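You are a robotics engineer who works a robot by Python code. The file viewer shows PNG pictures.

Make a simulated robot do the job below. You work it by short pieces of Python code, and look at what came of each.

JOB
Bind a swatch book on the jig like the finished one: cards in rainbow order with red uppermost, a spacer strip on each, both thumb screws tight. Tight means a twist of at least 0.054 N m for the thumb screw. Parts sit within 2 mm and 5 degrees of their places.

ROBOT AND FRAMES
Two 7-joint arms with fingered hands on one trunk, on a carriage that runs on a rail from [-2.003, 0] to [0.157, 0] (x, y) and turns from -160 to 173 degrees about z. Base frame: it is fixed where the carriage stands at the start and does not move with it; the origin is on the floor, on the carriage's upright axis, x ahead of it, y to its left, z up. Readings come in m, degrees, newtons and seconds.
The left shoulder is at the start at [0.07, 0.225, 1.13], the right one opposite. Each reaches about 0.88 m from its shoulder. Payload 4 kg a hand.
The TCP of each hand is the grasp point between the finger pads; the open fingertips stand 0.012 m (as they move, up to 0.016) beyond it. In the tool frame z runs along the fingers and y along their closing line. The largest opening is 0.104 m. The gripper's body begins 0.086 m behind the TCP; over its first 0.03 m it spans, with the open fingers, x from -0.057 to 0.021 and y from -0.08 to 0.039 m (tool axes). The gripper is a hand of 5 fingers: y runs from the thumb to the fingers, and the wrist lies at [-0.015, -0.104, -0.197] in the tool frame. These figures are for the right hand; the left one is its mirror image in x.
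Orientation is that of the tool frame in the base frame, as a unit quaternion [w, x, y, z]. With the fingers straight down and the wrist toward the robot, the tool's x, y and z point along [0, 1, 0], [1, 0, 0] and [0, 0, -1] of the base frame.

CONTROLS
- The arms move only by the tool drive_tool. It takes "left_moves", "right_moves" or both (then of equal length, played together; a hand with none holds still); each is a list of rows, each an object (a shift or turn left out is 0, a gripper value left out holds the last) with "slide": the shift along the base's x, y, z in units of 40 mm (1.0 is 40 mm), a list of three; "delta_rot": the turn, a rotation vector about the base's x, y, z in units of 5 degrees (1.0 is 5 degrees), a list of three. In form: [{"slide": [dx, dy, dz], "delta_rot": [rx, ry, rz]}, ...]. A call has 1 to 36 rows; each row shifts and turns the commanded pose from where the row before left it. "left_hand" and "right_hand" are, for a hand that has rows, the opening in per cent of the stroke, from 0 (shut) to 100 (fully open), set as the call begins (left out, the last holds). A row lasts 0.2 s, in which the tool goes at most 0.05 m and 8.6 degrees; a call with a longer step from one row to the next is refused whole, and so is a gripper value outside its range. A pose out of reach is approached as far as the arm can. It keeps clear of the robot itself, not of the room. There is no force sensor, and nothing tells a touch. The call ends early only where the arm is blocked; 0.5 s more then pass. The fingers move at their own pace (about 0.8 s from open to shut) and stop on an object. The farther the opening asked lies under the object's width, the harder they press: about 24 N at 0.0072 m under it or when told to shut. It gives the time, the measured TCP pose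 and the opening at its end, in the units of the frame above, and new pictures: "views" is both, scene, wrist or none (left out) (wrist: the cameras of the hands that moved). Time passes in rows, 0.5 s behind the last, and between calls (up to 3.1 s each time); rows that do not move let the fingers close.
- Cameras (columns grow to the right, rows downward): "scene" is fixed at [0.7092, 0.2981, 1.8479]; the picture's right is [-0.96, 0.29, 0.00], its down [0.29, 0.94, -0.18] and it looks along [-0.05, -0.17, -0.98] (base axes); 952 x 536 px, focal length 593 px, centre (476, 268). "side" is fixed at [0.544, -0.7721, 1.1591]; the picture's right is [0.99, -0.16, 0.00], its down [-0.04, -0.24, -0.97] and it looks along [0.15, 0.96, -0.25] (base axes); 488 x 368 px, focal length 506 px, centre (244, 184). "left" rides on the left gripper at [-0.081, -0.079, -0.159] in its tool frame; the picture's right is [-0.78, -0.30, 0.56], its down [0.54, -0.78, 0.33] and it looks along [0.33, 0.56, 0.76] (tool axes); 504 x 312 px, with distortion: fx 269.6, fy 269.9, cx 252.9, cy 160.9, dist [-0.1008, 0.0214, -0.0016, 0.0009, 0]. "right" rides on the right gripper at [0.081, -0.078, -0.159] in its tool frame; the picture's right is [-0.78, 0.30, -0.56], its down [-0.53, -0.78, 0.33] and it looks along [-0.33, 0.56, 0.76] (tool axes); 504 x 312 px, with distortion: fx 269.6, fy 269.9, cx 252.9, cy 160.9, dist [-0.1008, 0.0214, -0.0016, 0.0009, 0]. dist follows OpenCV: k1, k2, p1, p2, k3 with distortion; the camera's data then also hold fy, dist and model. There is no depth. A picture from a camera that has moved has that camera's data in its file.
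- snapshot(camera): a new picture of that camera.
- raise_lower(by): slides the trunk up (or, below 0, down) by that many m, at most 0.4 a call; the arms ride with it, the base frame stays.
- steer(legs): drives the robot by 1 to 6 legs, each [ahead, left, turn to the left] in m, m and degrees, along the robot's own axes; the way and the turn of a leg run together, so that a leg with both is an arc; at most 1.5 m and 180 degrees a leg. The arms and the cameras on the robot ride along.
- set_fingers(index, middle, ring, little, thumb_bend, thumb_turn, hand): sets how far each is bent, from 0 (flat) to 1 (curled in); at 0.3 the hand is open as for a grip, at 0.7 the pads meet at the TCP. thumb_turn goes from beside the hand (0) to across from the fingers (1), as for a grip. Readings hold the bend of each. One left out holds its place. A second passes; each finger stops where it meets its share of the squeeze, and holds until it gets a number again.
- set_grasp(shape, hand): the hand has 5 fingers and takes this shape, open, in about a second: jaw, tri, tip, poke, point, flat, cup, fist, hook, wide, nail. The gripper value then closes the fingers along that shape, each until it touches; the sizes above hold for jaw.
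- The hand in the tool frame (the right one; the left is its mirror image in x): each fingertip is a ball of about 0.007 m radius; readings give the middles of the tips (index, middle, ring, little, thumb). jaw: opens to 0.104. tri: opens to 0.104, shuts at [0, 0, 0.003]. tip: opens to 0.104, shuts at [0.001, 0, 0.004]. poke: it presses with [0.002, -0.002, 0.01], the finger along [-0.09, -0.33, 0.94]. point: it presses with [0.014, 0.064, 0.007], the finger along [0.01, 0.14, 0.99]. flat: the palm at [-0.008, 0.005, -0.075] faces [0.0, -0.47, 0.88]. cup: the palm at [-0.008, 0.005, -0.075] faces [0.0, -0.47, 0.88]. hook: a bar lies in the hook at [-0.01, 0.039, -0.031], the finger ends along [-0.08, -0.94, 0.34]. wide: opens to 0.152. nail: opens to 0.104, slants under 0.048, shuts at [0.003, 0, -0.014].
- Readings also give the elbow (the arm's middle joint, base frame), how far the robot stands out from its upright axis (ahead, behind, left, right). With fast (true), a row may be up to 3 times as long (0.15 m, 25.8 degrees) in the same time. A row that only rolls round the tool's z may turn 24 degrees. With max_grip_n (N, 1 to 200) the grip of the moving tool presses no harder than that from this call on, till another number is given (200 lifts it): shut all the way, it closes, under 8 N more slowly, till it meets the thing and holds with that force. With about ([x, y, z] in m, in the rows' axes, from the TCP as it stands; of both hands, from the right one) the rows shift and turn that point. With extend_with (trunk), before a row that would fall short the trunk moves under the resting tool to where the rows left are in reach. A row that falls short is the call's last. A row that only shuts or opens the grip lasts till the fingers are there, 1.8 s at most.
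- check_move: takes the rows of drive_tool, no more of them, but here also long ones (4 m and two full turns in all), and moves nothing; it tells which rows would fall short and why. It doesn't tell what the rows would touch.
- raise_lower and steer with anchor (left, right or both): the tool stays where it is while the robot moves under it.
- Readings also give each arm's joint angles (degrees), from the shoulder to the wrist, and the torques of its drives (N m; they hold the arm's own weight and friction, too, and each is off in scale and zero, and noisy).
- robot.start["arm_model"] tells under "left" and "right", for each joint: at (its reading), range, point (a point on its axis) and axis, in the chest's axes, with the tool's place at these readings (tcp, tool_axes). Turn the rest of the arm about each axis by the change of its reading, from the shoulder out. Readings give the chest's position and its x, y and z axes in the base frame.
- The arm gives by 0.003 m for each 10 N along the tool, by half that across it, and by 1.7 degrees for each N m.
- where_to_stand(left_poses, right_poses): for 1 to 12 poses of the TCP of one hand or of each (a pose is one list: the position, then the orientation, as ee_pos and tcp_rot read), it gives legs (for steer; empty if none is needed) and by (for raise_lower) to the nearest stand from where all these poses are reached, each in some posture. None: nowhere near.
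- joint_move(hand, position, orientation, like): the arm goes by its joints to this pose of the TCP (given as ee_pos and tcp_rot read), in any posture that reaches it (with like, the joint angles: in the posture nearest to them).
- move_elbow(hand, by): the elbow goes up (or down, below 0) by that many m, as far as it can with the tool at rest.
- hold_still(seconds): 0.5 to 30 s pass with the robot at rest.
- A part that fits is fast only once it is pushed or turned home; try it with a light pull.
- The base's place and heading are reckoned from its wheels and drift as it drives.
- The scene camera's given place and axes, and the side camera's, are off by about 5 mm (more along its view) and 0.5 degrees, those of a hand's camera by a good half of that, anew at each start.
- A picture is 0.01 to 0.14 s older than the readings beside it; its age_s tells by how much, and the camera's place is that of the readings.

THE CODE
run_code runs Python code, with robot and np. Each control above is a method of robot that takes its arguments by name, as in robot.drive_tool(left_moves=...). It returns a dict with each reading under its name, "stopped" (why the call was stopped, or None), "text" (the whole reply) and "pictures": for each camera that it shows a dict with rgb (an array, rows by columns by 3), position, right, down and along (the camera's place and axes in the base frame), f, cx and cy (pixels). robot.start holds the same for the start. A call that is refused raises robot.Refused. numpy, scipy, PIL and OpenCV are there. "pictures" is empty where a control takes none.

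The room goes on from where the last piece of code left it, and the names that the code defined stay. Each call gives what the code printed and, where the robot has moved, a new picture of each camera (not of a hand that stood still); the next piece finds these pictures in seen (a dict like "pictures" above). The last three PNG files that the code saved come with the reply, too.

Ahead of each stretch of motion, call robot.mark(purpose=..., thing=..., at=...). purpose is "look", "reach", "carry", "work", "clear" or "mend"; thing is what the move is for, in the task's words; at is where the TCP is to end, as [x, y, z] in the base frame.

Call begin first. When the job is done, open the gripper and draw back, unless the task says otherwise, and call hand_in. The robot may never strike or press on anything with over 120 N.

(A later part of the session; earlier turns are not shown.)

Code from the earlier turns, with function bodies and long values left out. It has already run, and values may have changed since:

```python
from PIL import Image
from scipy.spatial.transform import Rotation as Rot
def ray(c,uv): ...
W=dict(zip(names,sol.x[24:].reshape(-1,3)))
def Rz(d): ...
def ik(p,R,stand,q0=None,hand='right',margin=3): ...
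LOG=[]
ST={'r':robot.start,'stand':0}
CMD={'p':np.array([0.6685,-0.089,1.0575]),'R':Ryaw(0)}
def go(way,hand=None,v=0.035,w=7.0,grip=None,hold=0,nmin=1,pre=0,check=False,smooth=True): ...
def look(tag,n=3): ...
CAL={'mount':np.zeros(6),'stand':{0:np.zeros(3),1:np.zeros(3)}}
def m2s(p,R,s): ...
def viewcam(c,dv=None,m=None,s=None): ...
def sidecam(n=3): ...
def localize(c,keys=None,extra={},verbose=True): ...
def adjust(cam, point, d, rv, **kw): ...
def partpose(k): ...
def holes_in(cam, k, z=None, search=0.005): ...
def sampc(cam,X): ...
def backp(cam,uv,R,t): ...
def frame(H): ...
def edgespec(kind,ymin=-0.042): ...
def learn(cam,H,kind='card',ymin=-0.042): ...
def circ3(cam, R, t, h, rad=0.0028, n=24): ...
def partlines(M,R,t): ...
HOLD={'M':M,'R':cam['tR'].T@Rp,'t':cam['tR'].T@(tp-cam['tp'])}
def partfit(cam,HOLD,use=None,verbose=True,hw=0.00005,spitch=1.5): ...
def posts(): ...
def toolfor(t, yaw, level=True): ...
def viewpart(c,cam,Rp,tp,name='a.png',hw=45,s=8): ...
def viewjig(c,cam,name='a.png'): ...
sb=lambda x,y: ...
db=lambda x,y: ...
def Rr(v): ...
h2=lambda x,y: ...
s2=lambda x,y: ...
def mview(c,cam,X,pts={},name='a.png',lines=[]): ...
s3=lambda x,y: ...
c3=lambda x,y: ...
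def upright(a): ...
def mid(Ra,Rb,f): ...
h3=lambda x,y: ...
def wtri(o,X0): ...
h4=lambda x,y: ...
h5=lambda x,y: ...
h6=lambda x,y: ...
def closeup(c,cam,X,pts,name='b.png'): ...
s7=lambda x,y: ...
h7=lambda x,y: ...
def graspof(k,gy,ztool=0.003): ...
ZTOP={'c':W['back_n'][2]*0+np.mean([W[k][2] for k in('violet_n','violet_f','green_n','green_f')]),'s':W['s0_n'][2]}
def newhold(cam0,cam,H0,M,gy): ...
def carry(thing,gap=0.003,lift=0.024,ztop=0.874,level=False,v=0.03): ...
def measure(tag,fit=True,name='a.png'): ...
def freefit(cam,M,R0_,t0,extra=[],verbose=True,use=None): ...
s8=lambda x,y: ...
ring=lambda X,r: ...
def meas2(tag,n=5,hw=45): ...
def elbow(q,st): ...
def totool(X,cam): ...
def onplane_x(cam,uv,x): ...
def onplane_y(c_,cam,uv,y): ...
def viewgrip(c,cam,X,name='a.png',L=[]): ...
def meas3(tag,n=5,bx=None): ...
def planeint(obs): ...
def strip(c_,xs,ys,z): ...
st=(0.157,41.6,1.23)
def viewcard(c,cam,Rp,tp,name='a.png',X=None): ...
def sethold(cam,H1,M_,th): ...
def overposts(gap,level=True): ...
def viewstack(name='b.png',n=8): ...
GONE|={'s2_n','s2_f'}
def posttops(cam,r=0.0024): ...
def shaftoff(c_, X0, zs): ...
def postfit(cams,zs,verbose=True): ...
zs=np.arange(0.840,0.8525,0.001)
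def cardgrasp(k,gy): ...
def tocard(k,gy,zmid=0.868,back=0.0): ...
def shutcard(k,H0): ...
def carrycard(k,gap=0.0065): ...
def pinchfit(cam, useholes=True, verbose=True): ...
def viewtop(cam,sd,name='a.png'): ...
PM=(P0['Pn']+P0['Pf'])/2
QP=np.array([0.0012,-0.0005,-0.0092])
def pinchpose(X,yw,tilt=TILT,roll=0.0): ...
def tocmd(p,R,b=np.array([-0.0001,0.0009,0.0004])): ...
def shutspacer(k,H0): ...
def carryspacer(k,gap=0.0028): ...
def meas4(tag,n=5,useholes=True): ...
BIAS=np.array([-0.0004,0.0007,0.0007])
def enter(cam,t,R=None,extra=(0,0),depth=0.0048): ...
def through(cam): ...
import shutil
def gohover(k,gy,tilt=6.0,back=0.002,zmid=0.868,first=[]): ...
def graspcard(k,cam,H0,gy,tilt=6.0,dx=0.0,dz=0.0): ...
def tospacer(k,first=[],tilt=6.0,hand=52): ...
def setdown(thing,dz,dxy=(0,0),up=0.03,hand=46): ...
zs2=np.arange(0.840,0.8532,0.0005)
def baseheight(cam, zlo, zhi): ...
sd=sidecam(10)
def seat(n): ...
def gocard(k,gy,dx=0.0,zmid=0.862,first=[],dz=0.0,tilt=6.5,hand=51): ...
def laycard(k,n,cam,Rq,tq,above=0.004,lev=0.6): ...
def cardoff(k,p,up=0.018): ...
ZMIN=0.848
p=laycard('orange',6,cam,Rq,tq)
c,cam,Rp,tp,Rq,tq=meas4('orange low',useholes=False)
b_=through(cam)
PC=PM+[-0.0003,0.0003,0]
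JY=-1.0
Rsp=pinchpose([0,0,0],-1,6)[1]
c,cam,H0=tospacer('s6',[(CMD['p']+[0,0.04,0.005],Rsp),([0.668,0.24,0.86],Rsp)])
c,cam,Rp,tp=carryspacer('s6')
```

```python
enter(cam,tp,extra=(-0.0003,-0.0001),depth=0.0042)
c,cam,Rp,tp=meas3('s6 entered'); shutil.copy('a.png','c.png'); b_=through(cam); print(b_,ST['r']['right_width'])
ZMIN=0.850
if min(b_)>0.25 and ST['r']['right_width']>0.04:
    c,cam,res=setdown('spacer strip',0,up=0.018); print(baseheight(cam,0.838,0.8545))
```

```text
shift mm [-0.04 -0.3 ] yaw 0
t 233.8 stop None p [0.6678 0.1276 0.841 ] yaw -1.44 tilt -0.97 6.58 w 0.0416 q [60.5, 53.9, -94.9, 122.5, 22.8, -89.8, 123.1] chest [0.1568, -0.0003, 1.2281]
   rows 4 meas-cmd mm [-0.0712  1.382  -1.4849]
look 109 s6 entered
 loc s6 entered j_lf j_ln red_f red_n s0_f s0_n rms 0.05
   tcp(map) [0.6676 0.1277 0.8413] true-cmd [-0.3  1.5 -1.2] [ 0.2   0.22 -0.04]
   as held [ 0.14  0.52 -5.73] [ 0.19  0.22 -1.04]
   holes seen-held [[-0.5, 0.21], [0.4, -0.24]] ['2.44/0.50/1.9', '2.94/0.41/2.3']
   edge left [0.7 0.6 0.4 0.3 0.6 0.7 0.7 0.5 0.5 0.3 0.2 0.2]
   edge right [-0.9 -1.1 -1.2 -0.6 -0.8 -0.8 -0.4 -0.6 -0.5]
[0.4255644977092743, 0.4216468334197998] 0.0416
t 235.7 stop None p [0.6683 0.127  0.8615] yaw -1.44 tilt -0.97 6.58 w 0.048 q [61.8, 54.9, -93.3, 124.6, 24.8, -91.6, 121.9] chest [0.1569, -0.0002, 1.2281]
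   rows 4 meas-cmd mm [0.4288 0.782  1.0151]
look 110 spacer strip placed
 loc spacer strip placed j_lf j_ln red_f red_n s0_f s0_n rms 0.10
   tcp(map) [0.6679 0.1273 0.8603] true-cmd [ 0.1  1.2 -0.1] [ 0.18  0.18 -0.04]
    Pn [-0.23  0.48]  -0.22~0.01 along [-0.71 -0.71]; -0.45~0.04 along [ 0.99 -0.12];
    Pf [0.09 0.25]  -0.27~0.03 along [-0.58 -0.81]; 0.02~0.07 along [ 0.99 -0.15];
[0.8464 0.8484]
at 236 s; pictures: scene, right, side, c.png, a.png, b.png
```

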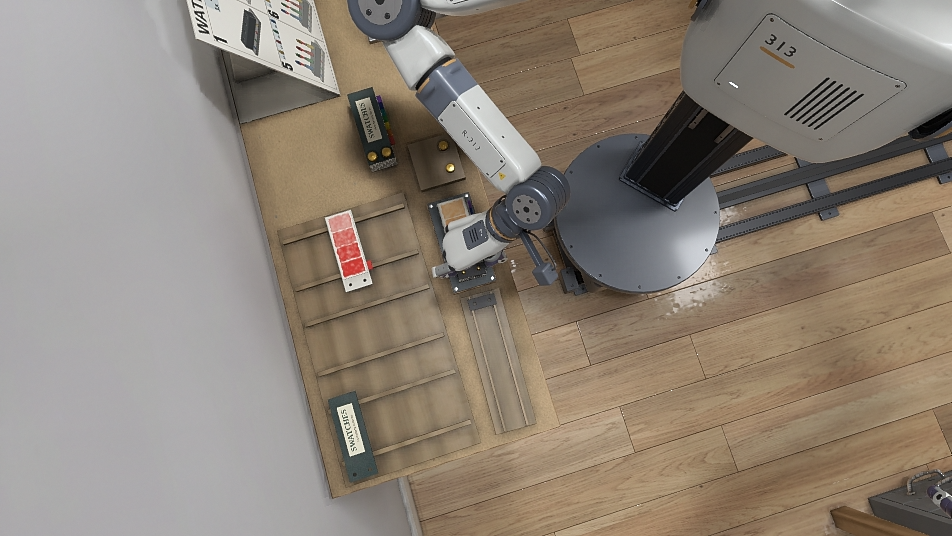

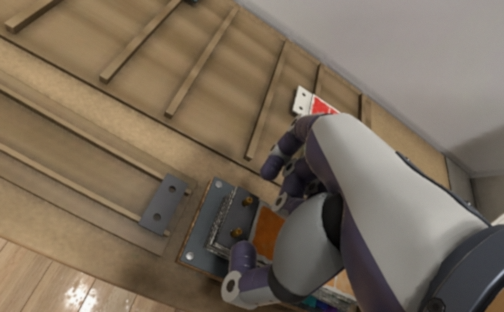

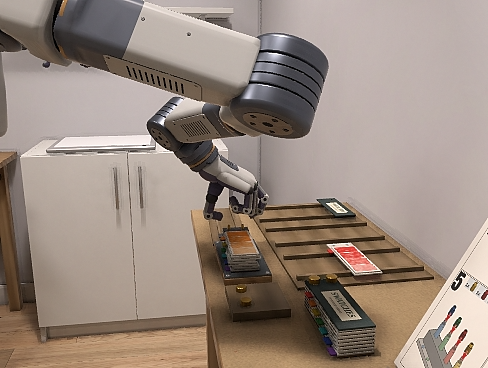

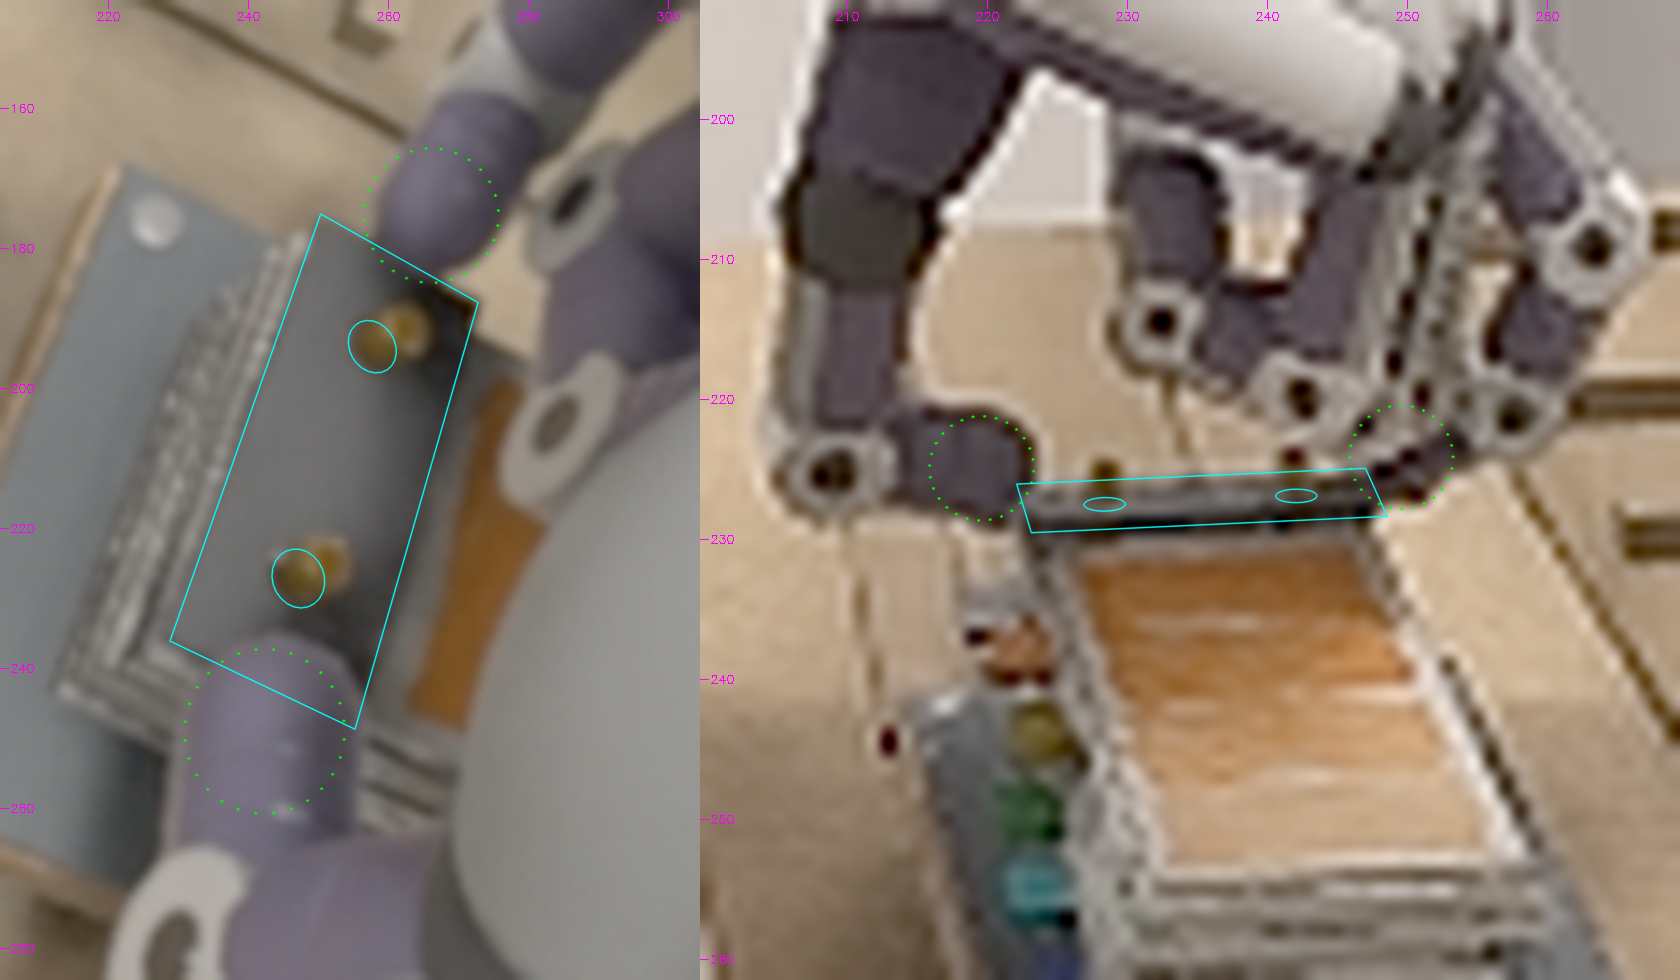

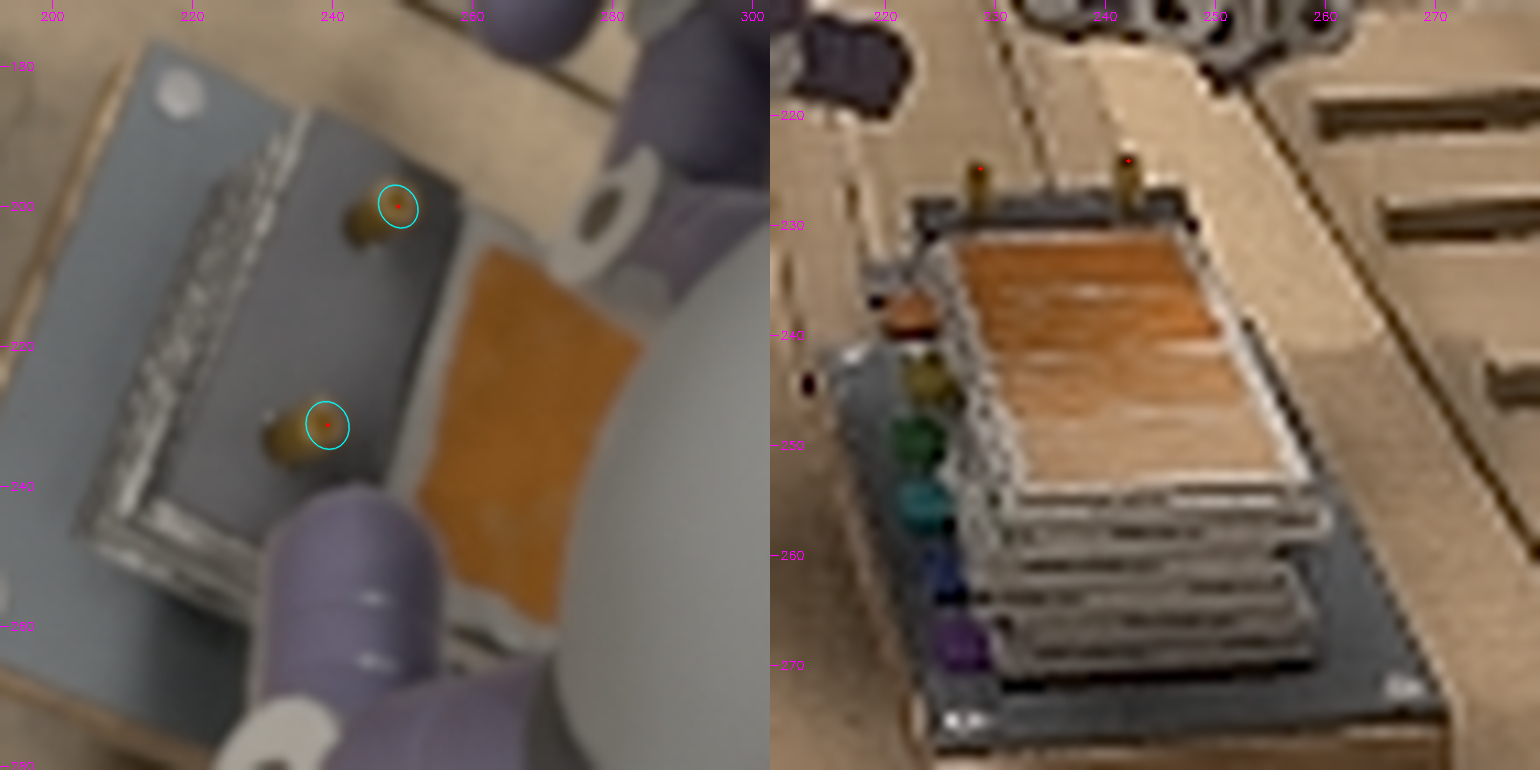

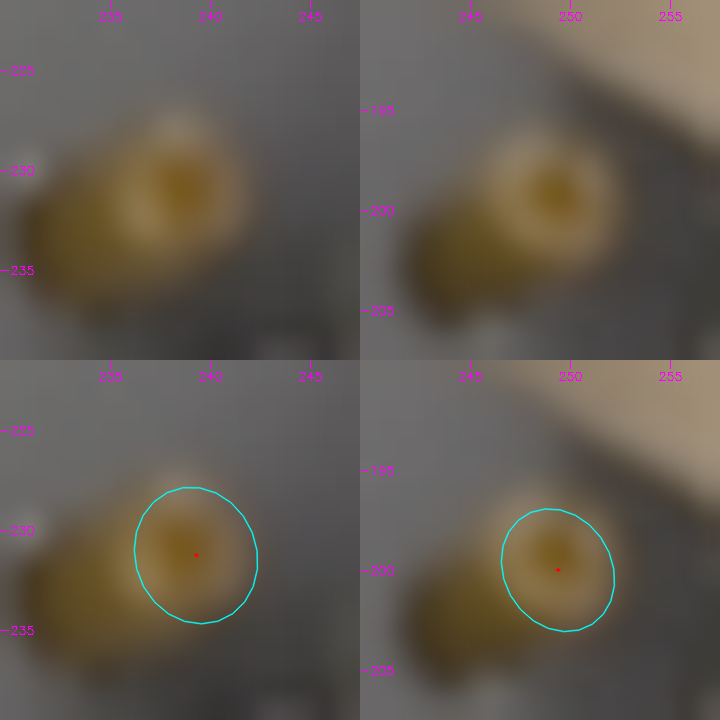

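```python
PC=PM+[-0.0001,0.00035,0]; JY=-0.3
c,cam,H0=gocard('red',-0.056,zmid=0.864,tilt=5.0)
c,cam=shutcard('red',H0)
c,cam,Rp,tp,Rq,tq=carrycard('red',gap=0.007)
```

```text
t 238.2 stop None p [0.863  0.0295 0.8083] yaw 0.89 tilt -0.04 5.19 w 0.0529 q [62.0, 68.0, -93.8, 95.3, 31.9, -53.1, 98.1] chest [0.1567, -0.0004, 1.2279]
   rows 10 meas-cmd mm [-0.3242  2.3079  0.1472]
look 111 at red
 loc at red red_f red_n rms 0.01
   tcp(map) [0.8623 0.0286 0.8081] true-cmd [-1.   1.5 -0. ] [ 0.09 -0.03 -0.02]
   hole [0.8487 0.0844 0.8175] r 2.62 e 0.03 con 20.0
   hole [0.8747 0.0848 0.8176] r 2.52 e 0.07 con 18.3
   spacing 26.03 yaw 0.99
   off mm [-0.66  0.36 -0.14] moved [[0.03, 0.02], [0.14, 0.04]]
t 239.3 stop None p [0.863  0.0296 0.8086] yaw 0.89 tilt 0.04 5.11 w 0.0423 q [62.0, 68.0, -93.7, 95.3, 31.9, -53.1, 98.1] chest [0.1567, -0.0003, 1.2279]
   tips [[0.0008, 0.028, -0.0147], [-0.0091, -0.0036, -0.0509], [-0.0241, -0.0068, -0.0601], [-0.0347, -0.0083, -0.0657], [0.001, -0.0287, -0.0149]] [0.63, 0.96, 0.98, 0.99, 0.42, 1.0]
look 112 red gripped
 loc red gripped  rms 0.00
   tcp(map) [0.8629 0.0288 0.8085] true-cmd [-0.4  1.7  0.3] [ 0.07 -0.   -0.03]
   hole [0.8496 0.0843 0.8175] r 2.62 e 0.03 con 19.1
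   hole [0.8757 0.0847 0.8176] r 2.53 e 0.04 con 18.0
   spacing 26.15 yaw 0.90
   hold [ 0.0563  0.0006 -0.0041]
t 242.0 stop None p [0.6692 0.0719 0.8555] yaw -0.08 tilt -0.08 5.11 w 0.042 q [60.2, 64.6, -95.0, 130.1, 22.9, -86.9, 119.8] chest [0.1553, 0.0, 1.2267]
   rows 12 meas-cmd mm [1.6833 0.975  0.771 ]
[[0.002, 0.0276, -0.0142], [-0.0092, -0.003, -0.0573], [-0.025, -0.0051, -0.0642], [-0.0363, -0.0059, -0.0698], [0.0024, -0.0284, -0.0153]]
look 113 red over posts
 loc red over posts j_lf j_ln s0_f s0_n rms 0.15
   tcp(map) [0.6678 0.0713 0.8549] true-cmd [0.3 0.5 0.2] [ 0.01 -0.09  0.17]
   as held [ 0.49 -0.19  8.73] [ 0.01 -0.09 -0.13]
   pinch fit [0.   0.08 4.7 ] rot [-3.51  0.26  0.09] slip mm [-0.31  0.   -0.64] ['2.59/0.04', '2.53/0.05'] {'far': '-0.03~0.07', 'near': '-0.03~0.11', 'end': '0.02~0.04'}
at 242 s; pictures: scene, right, side, b.png, a.png
```

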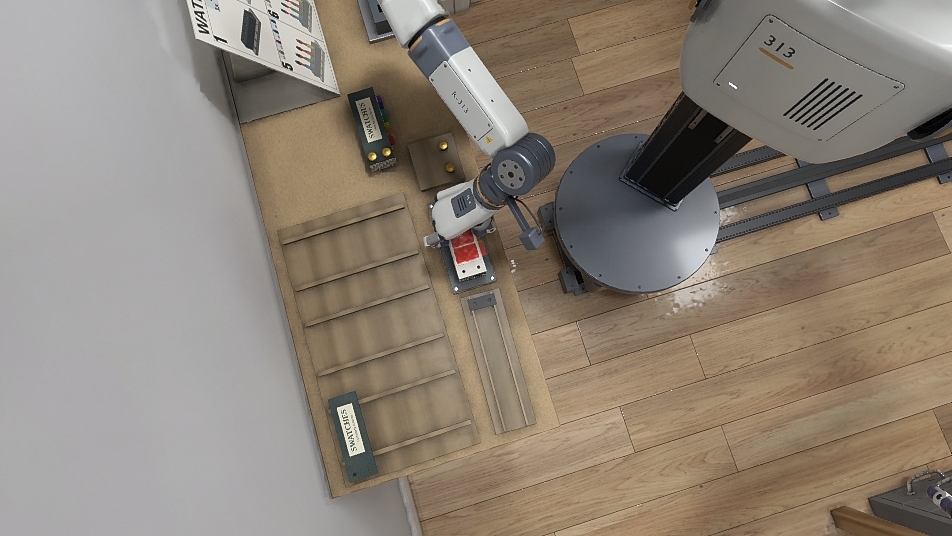

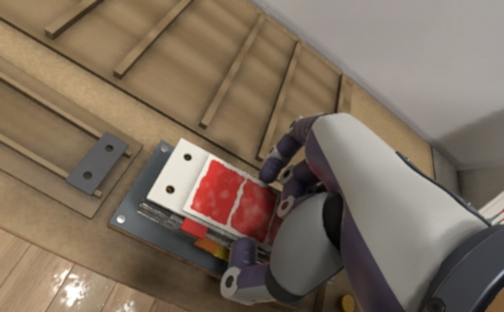

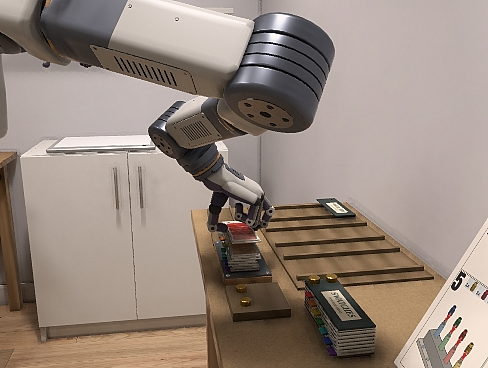

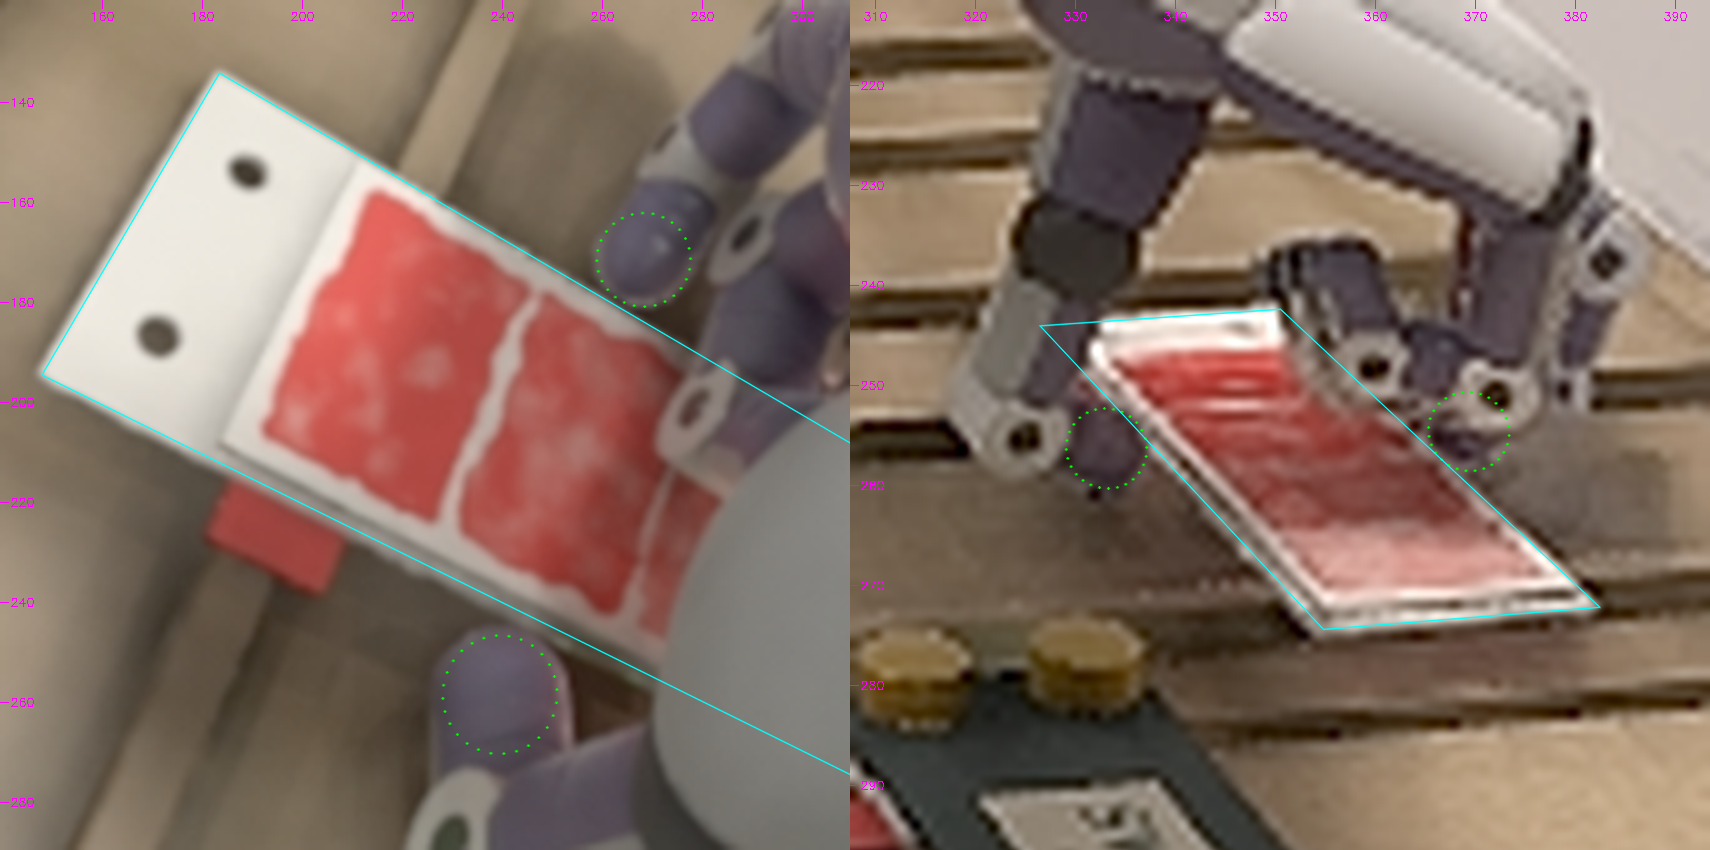

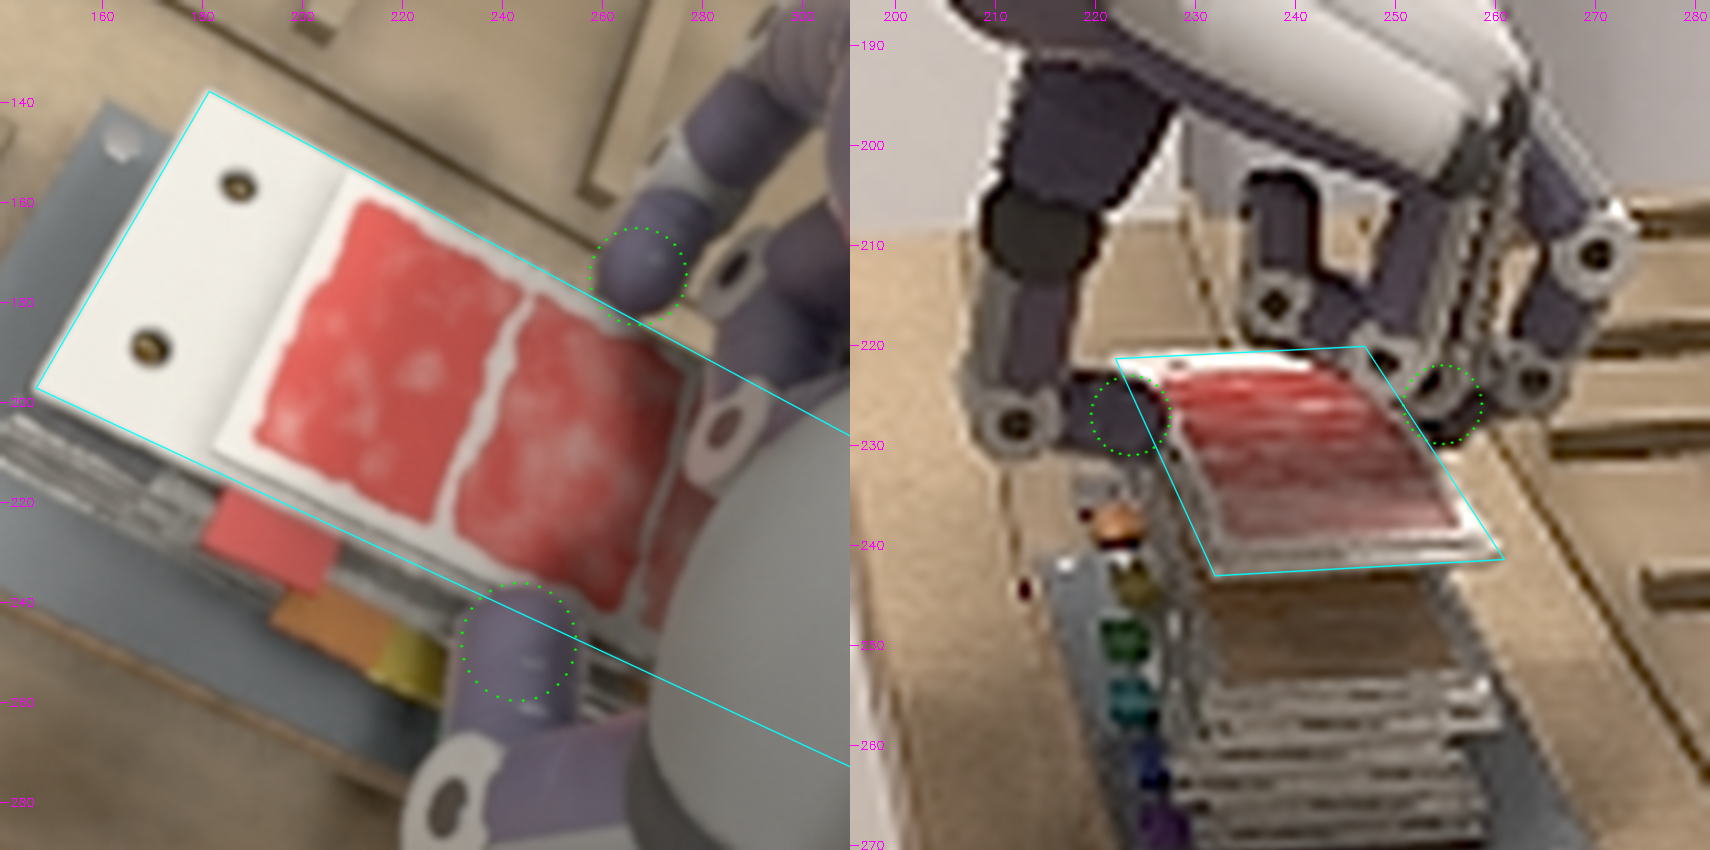

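```python
p=laycard('red',7,cam,Rq,tq,above=0.0035,lev=0.4)
c,cam,Rp,tp,Rq,tq=meas4('red low',useholes=False); shutil.copy('a.png','c.png'); b_=through(cam); print(b_)
ZMIN=0.86
if min(b_)>0.25 and tq[2]<PM[2]-0.002: c,cam,res=cardoff('red',p); print(baseheight(cam,0.84,0.8548))
```

```text
down [ 0.5 -0.4 -9.3] turn [ 3.5 -0.3 -0.4]
t 242.9 stop None p [0.6686 0.0715 0.8446] yaw -0.64 tilt 0.12 6.73 w 0.042 q [58.5, 64.8, -95.3, 129.4, 20.6, -84.9, 121.7] chest [0.1553, 0.0001, 1.2267]
   rows 3 meas-cmd mm [0.9452 0.815  0.5502]
look 114 red low
 loc red low j_lf j_ln j_rn s0_f s0_n rms 0.20
   tcp(map) [0.6678 0.0714 0.8438] true-cmd [ 0.1  0.8 -0.3] [ 0.25 -0.03 -0.04]
   as held [ 0.58 -0.02 -4.88] [-1.87  0.34 -0.5 ]
   pinch fit [ 0.51 -0.02 -4.62] rot [-1.26  1.08 -0.21] slip mm [ 0.09  0.08 -0.31] ['2.86/0.06', '3.00/0.20'] {'far': '0.03~0.08', 'near': '-0.01~0.09', 'end': '0.03~0.06'}
[0.3913971483707428, 0.35756075382232666]
t 244.7 stop None p [0.6659 0.0708 0.8619] yaw -0.65 tilt -0.04 6.89 w 0.0488 q [61.2, 65.6, -95.7, 131.5, 22.7, -86.3, 121.3] chest [0.1562, -0.0006, 1.2268]
   rows 4 meas-cmd mm [-1.7548  0.115  -0.1498]
look 115 red placed
 loc red placed j_lf j_ln s0_f s0_n rms 0.05
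   tcp(map) [0.6663 0.0718 0.8622] true-cmd [-1.4  1.2  0.2] [ 0.23 -0.04  0.04]
[0.8504 0.851 ]
at 245 s; pictures: scene, right, side, c.png, a.png, b.png
```

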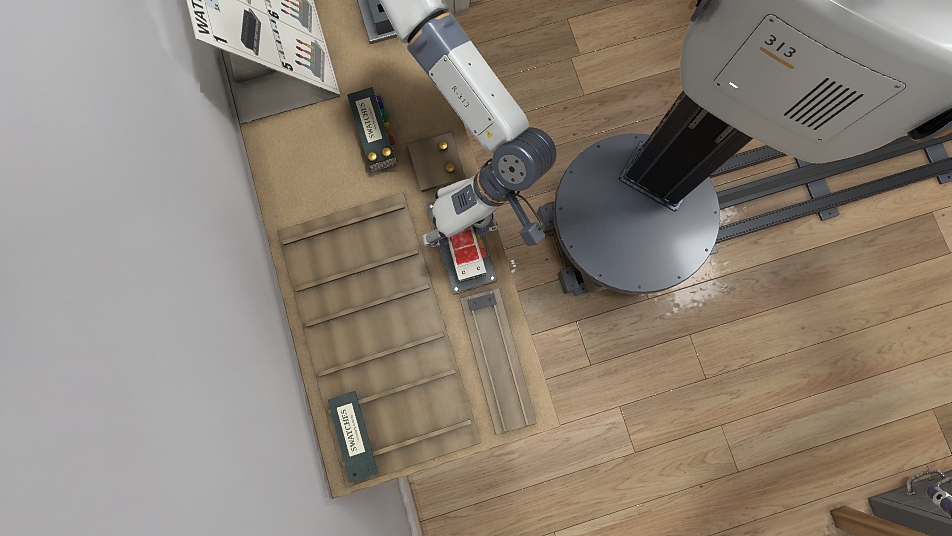

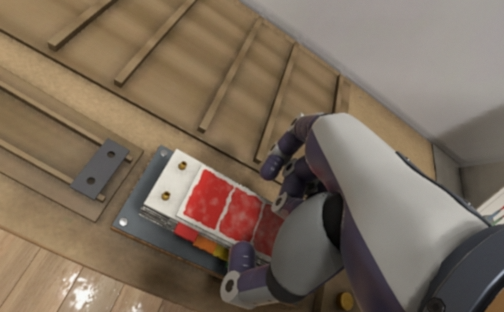

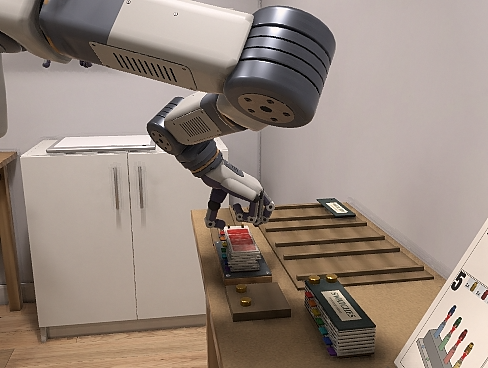

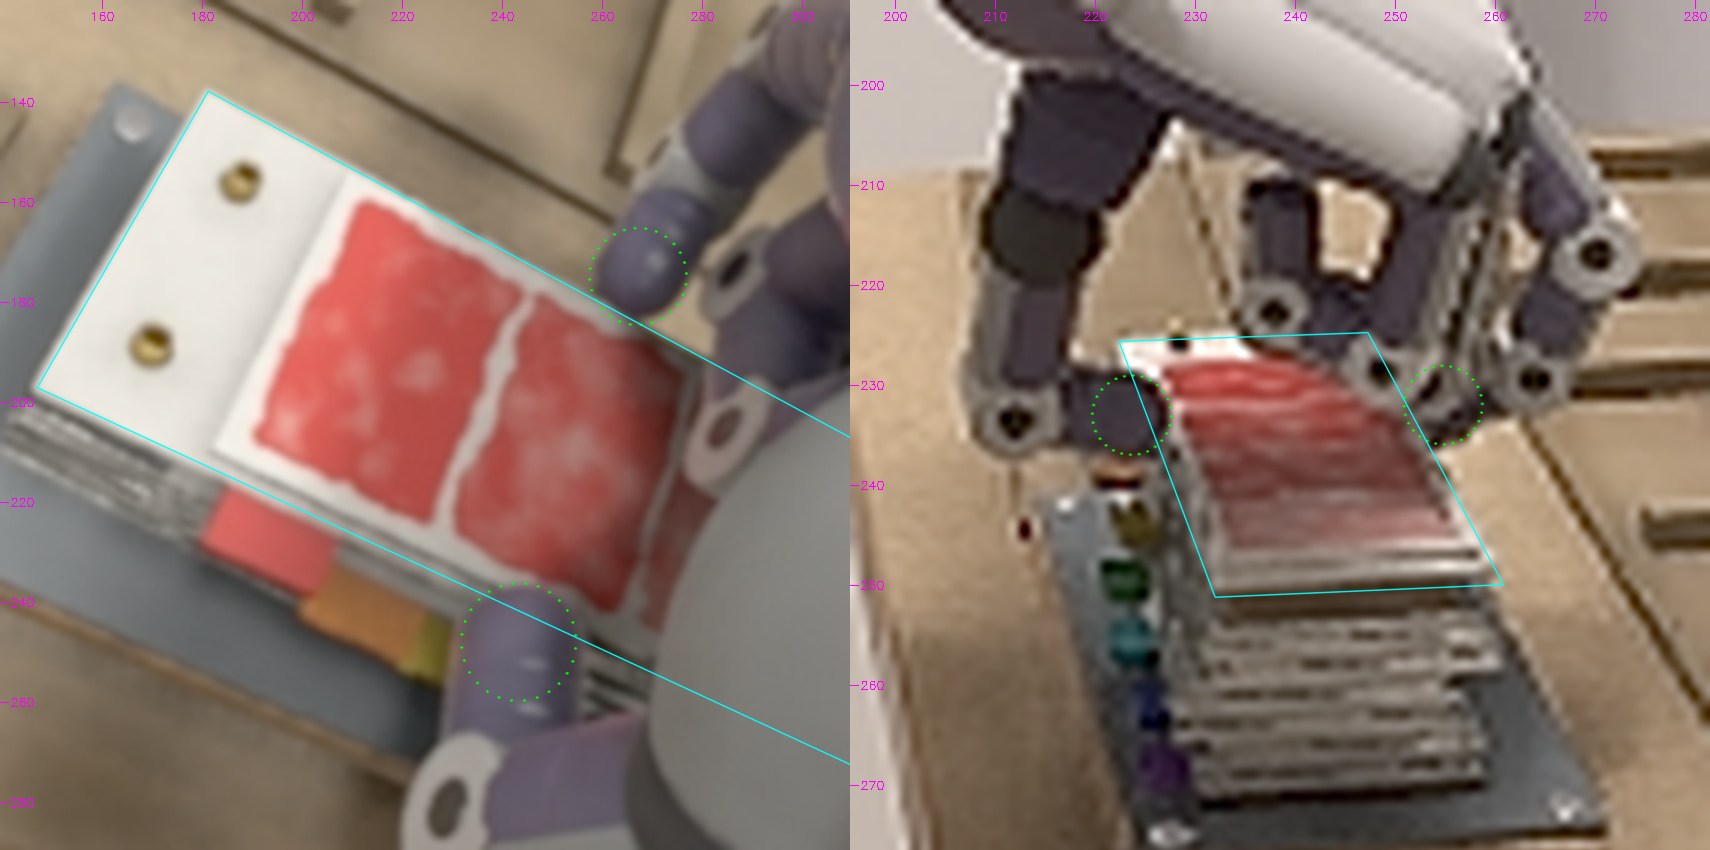

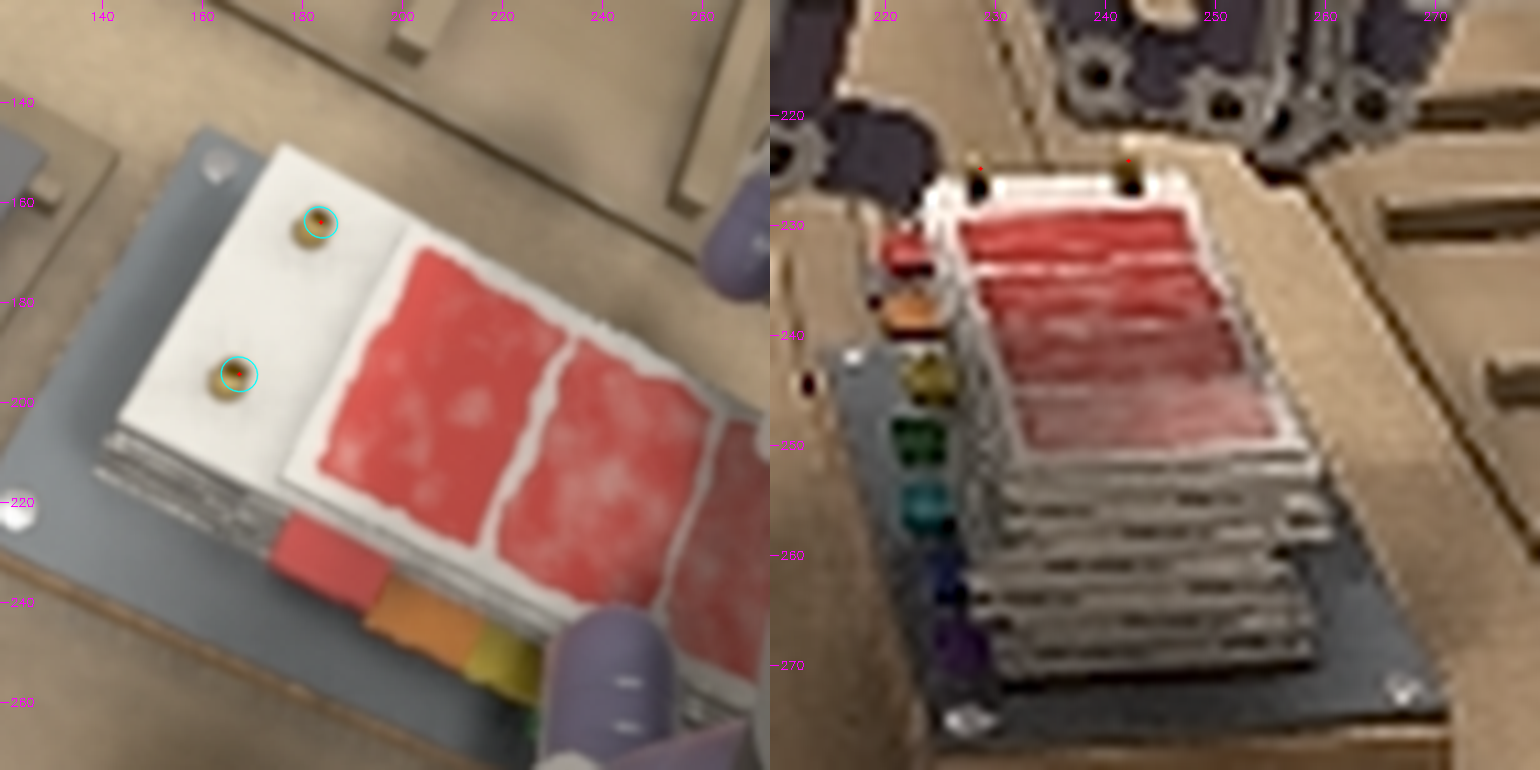

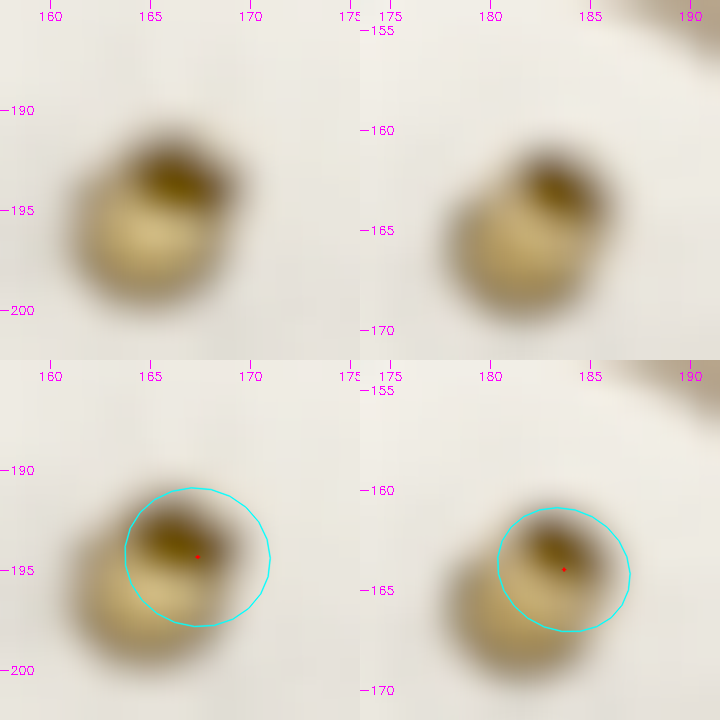

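```python
def sidept(cam_,uv,x):
    d=ray(sd,np.array([uv],float))[0]@cam_['tR']; o=totool(sd['position'],cam_); return o+d*(x-o[0])/d[0]
c52=viewcam(LOG[52]); c63=viewcam(LOG[63])
for nm,cc,uv,x in [('little PIP',c52,(238.3,220.3),-0.054),('little DIP',c52,(228.5,218.2),-0.046),('ring PIP',c52,(242.3,222.3),-0.038),('little PIP',c63,(235.5,215),-0.054),('little DIP',c63,(226,212.8),-0.046),('ring PIP',c63,(239.6,217.2),-0.038)]:
    print(nm,sidept(cc,uv,x),sidept(cc,uv,x+0.003))
hc,yw=partpose('s0'); 
for tl in (-15,-18,-21):
    g,Rg=pinchpose(hc+[0,0.001,0],yw,tl); print(tl,g,np.round(ik(g,Rg,st,ST['r']['right_joint angles'])[0]),np.round(ik(g+[0,0.01,0.04],Rg,st,ST['r']['right_joint angles'])[0]))
    for nm,q in dict(lit_out=[-0.055,0.018,-0.0345],lit_in=[-0.041,0.018,-0.0345],ring_out=[-0.039,0.025,-0.030],palm=[-0.058,0.02,-0.07]).items(): print('    ',nm,np.round(g+Rg@q,4))
```

```text
little PIP [-0.054   0.0128 -0.0462] [-0.051   0.0131 -0.0452]
little DIP [-0.046  -0.0056 -0.0488] [-0.043  -0.0053 -0.0478]
ring PIP [-0.038   0.0227 -0.0363] [-0.035   0.023  -0.0353]
little PIP [-0.054   0.0121 -0.0464] [-0.051   0.0125 -0.0455]
little DIP [-0.046  -0.0063 -0.0494] [-0.043  -0.0061 -0.0484]
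ring PIP [-0.038   0.0223 -0.0362] [-0.035   0.0226 -0.0352]
-15 [0.665  0.1776 0.8078] [  64.   33.  -96.  100.   36. -103.  111.] [  67.   33.  -94.  102.   40. -107.  110.]
     lit_out [0.6815 0.1328 0.8554]
     lit_in [0.682  0.1463 0.8518]
     ring_out [0.689  0.1469 0.8469]
     palm [0.6838 0.139  0.8905]
-18 [0.665  0.1771 0.808 ] [  64.   31.  -97.   98.   38. -105.  109.] [  68.   31.  -95.  100.   41. -108.  108.]
     lit_out [0.6816 0.1349 0.8578]
     lit_in [0.6821 0.1482 0.8535]
     ring_out [0.6891 0.1485 0.8486]
     palm [0.6839 0.143  0.8925]
-21 [0.665  0.1767 0.8083] [  65.   29.  -97.   96.   39. -106.  108.] [  68.   29.  -95.   98.   42. -110.  107.]
     lit_out [0.6817 0.1371 0.8602]
     lit_in [0.6821 0.1502 0.8552]
     ring_out [0.6891 0.1502 0.8502]
     palm [0.684  0.147  0.8944]
at 245 s; pictures: none, as the robot has not moved
```

```python
import inspect
names=['go','nudge','adjust','fingers','upd','look','localize','pinchpose','tocmd','sethold','overposts','tospacer','shutspacer','carryspacer','meas3','enter','through','setdown']
print(ST['r']['text']); print({k:np.round(v,4).tolist() for k,v in W.items() if k not in GONE})
s=robot.snapshot(camera='scene'); Image.fromarray(s['pictures']['scene']['rgb']).save('a.png')
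s=robot.snapshot(camera='right'); Image.fromarray(s['pictures']['right']['rgb']).resize((1512,936),Image.BICUBIC).save('b.png')
s=robot.snapshot(camera='side'); Image.fromarray(s['pictures']['side']['rgb']).resize((1464,1104),Image.BICUBIC).save('c.png')
```

```text
clock: 244.7
left_ee_pos: [0.3075, 0.6051, 1.1479]
left_tcp_rot: [0.0, 0.409, 0.912, -0.001]
left_width: 0.1037
left_shape: jaw
left_bend: [0.3, 0.3, 0.3, 0.3, 0.3, 0.97]
left_fingertips: [[-0.0052, 0.0581, 0.0027], [0.0109, 0.058, 0.0039], [0.0278, 0.0601, -0.0002], [0.0431, 0.0568, -0.0193], [-0.0005, -0.0591, 0.002]]
left_joint angles: [50.0, 56.3, -13.6, 115.1, 60.4, -104.9, 29.2]
left_joint torques: [10.82, 6.23, 6.4, 1.38, -0.32, 0.58, 0.03]
left_elbow: [-0.0086, 0.5313, 1.12]
right_ee_pos: [0.6659, 0.0708, 0.8619]
right_tcp_rot: [-0.042, 0.71, 0.702, 0.043]
right_width: 0.0488
right_shape: nail
right_bend: [0.6, 0.93, 0.95, 0.96, 0.39, 1.0]
right_fingertips: [[0.0003, 0.0312, -0.0127], [-0.0091, -0.0033, -0.0471], [-0.0249, -0.007, -0.0553], [-0.0359, -0.0087, -0.0615], [0.0007, -0.0324, -0.014]]
right_joint angles: [61.2, 65.6, -95.7, 131.5, 22.7, -86.3, 121.3]
right_joint torques: [8.09, 3.39, 7.59, 1.71, -0.71, -0.18, -0.01]
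right_elbow: [0.664, -0.2582, 1.1495]
right joints allow a turn about the tool's z of: [60.0, -70.0]
trunk travel left (down, up): [-0.723, 0.217]
robot x, y, heading: [0.1569, 0.0016, 41.4]
stands out: [0.591, 1.864, 1.674, 0.592]
chest position: [0.1562, -0.0006, 1.2268]
chest axes: [[0.7478, 0.6639, 0.0], [-0.6639, 0.7478, 0.0], [0.0, 0.0, 1.0]]
{'front_f': [0.9482, 0.3924, 0.818], 'j_lf': [0.7015, 0.1451, 0.8158], 'j_ln': [0.6353, 0.1451, 0.8158], 'j_rf': [0.701, -0.0107, 0.8157], 'j_rn': [0.6348, -0.0106, 0.8157], 'mscr_f': [0.7749, -0.1164, 0.8507], 'mscr_n': [0.7487, -0.1172, 0.8507], 'pk_f': [0.6813, 0.1272, 0.8154], 'pk_n': [0.6551, 0.1269, 0.8154], 'postA_bot': [0.6084, -0.1425, 0.8028], 'postA_top': [0.6083, -0.1423, 0.8447], 'postB_bot': [0.8786, -0.1016, 0.8028], 'postB_top': [0.8773, -0.1018, 0.8447], 's0_f': [0.6776, 0.1797, 0.8164], 's0_n': [0.6517, 0.1806, 0.8164], 'scr1': [0.6486, -0.0677, 0.8211], 'scr2': [0.6485, -0.1115, 0.8211], 'Pn': [0.6552, 0.1269, 0.8553], 'Pf': [0.6809, 0.1268, 0.8553], 'front_n': [0.9222, 0.392, 0.818]}
at 245 s; pictures: a.png, b.png, c.png
```

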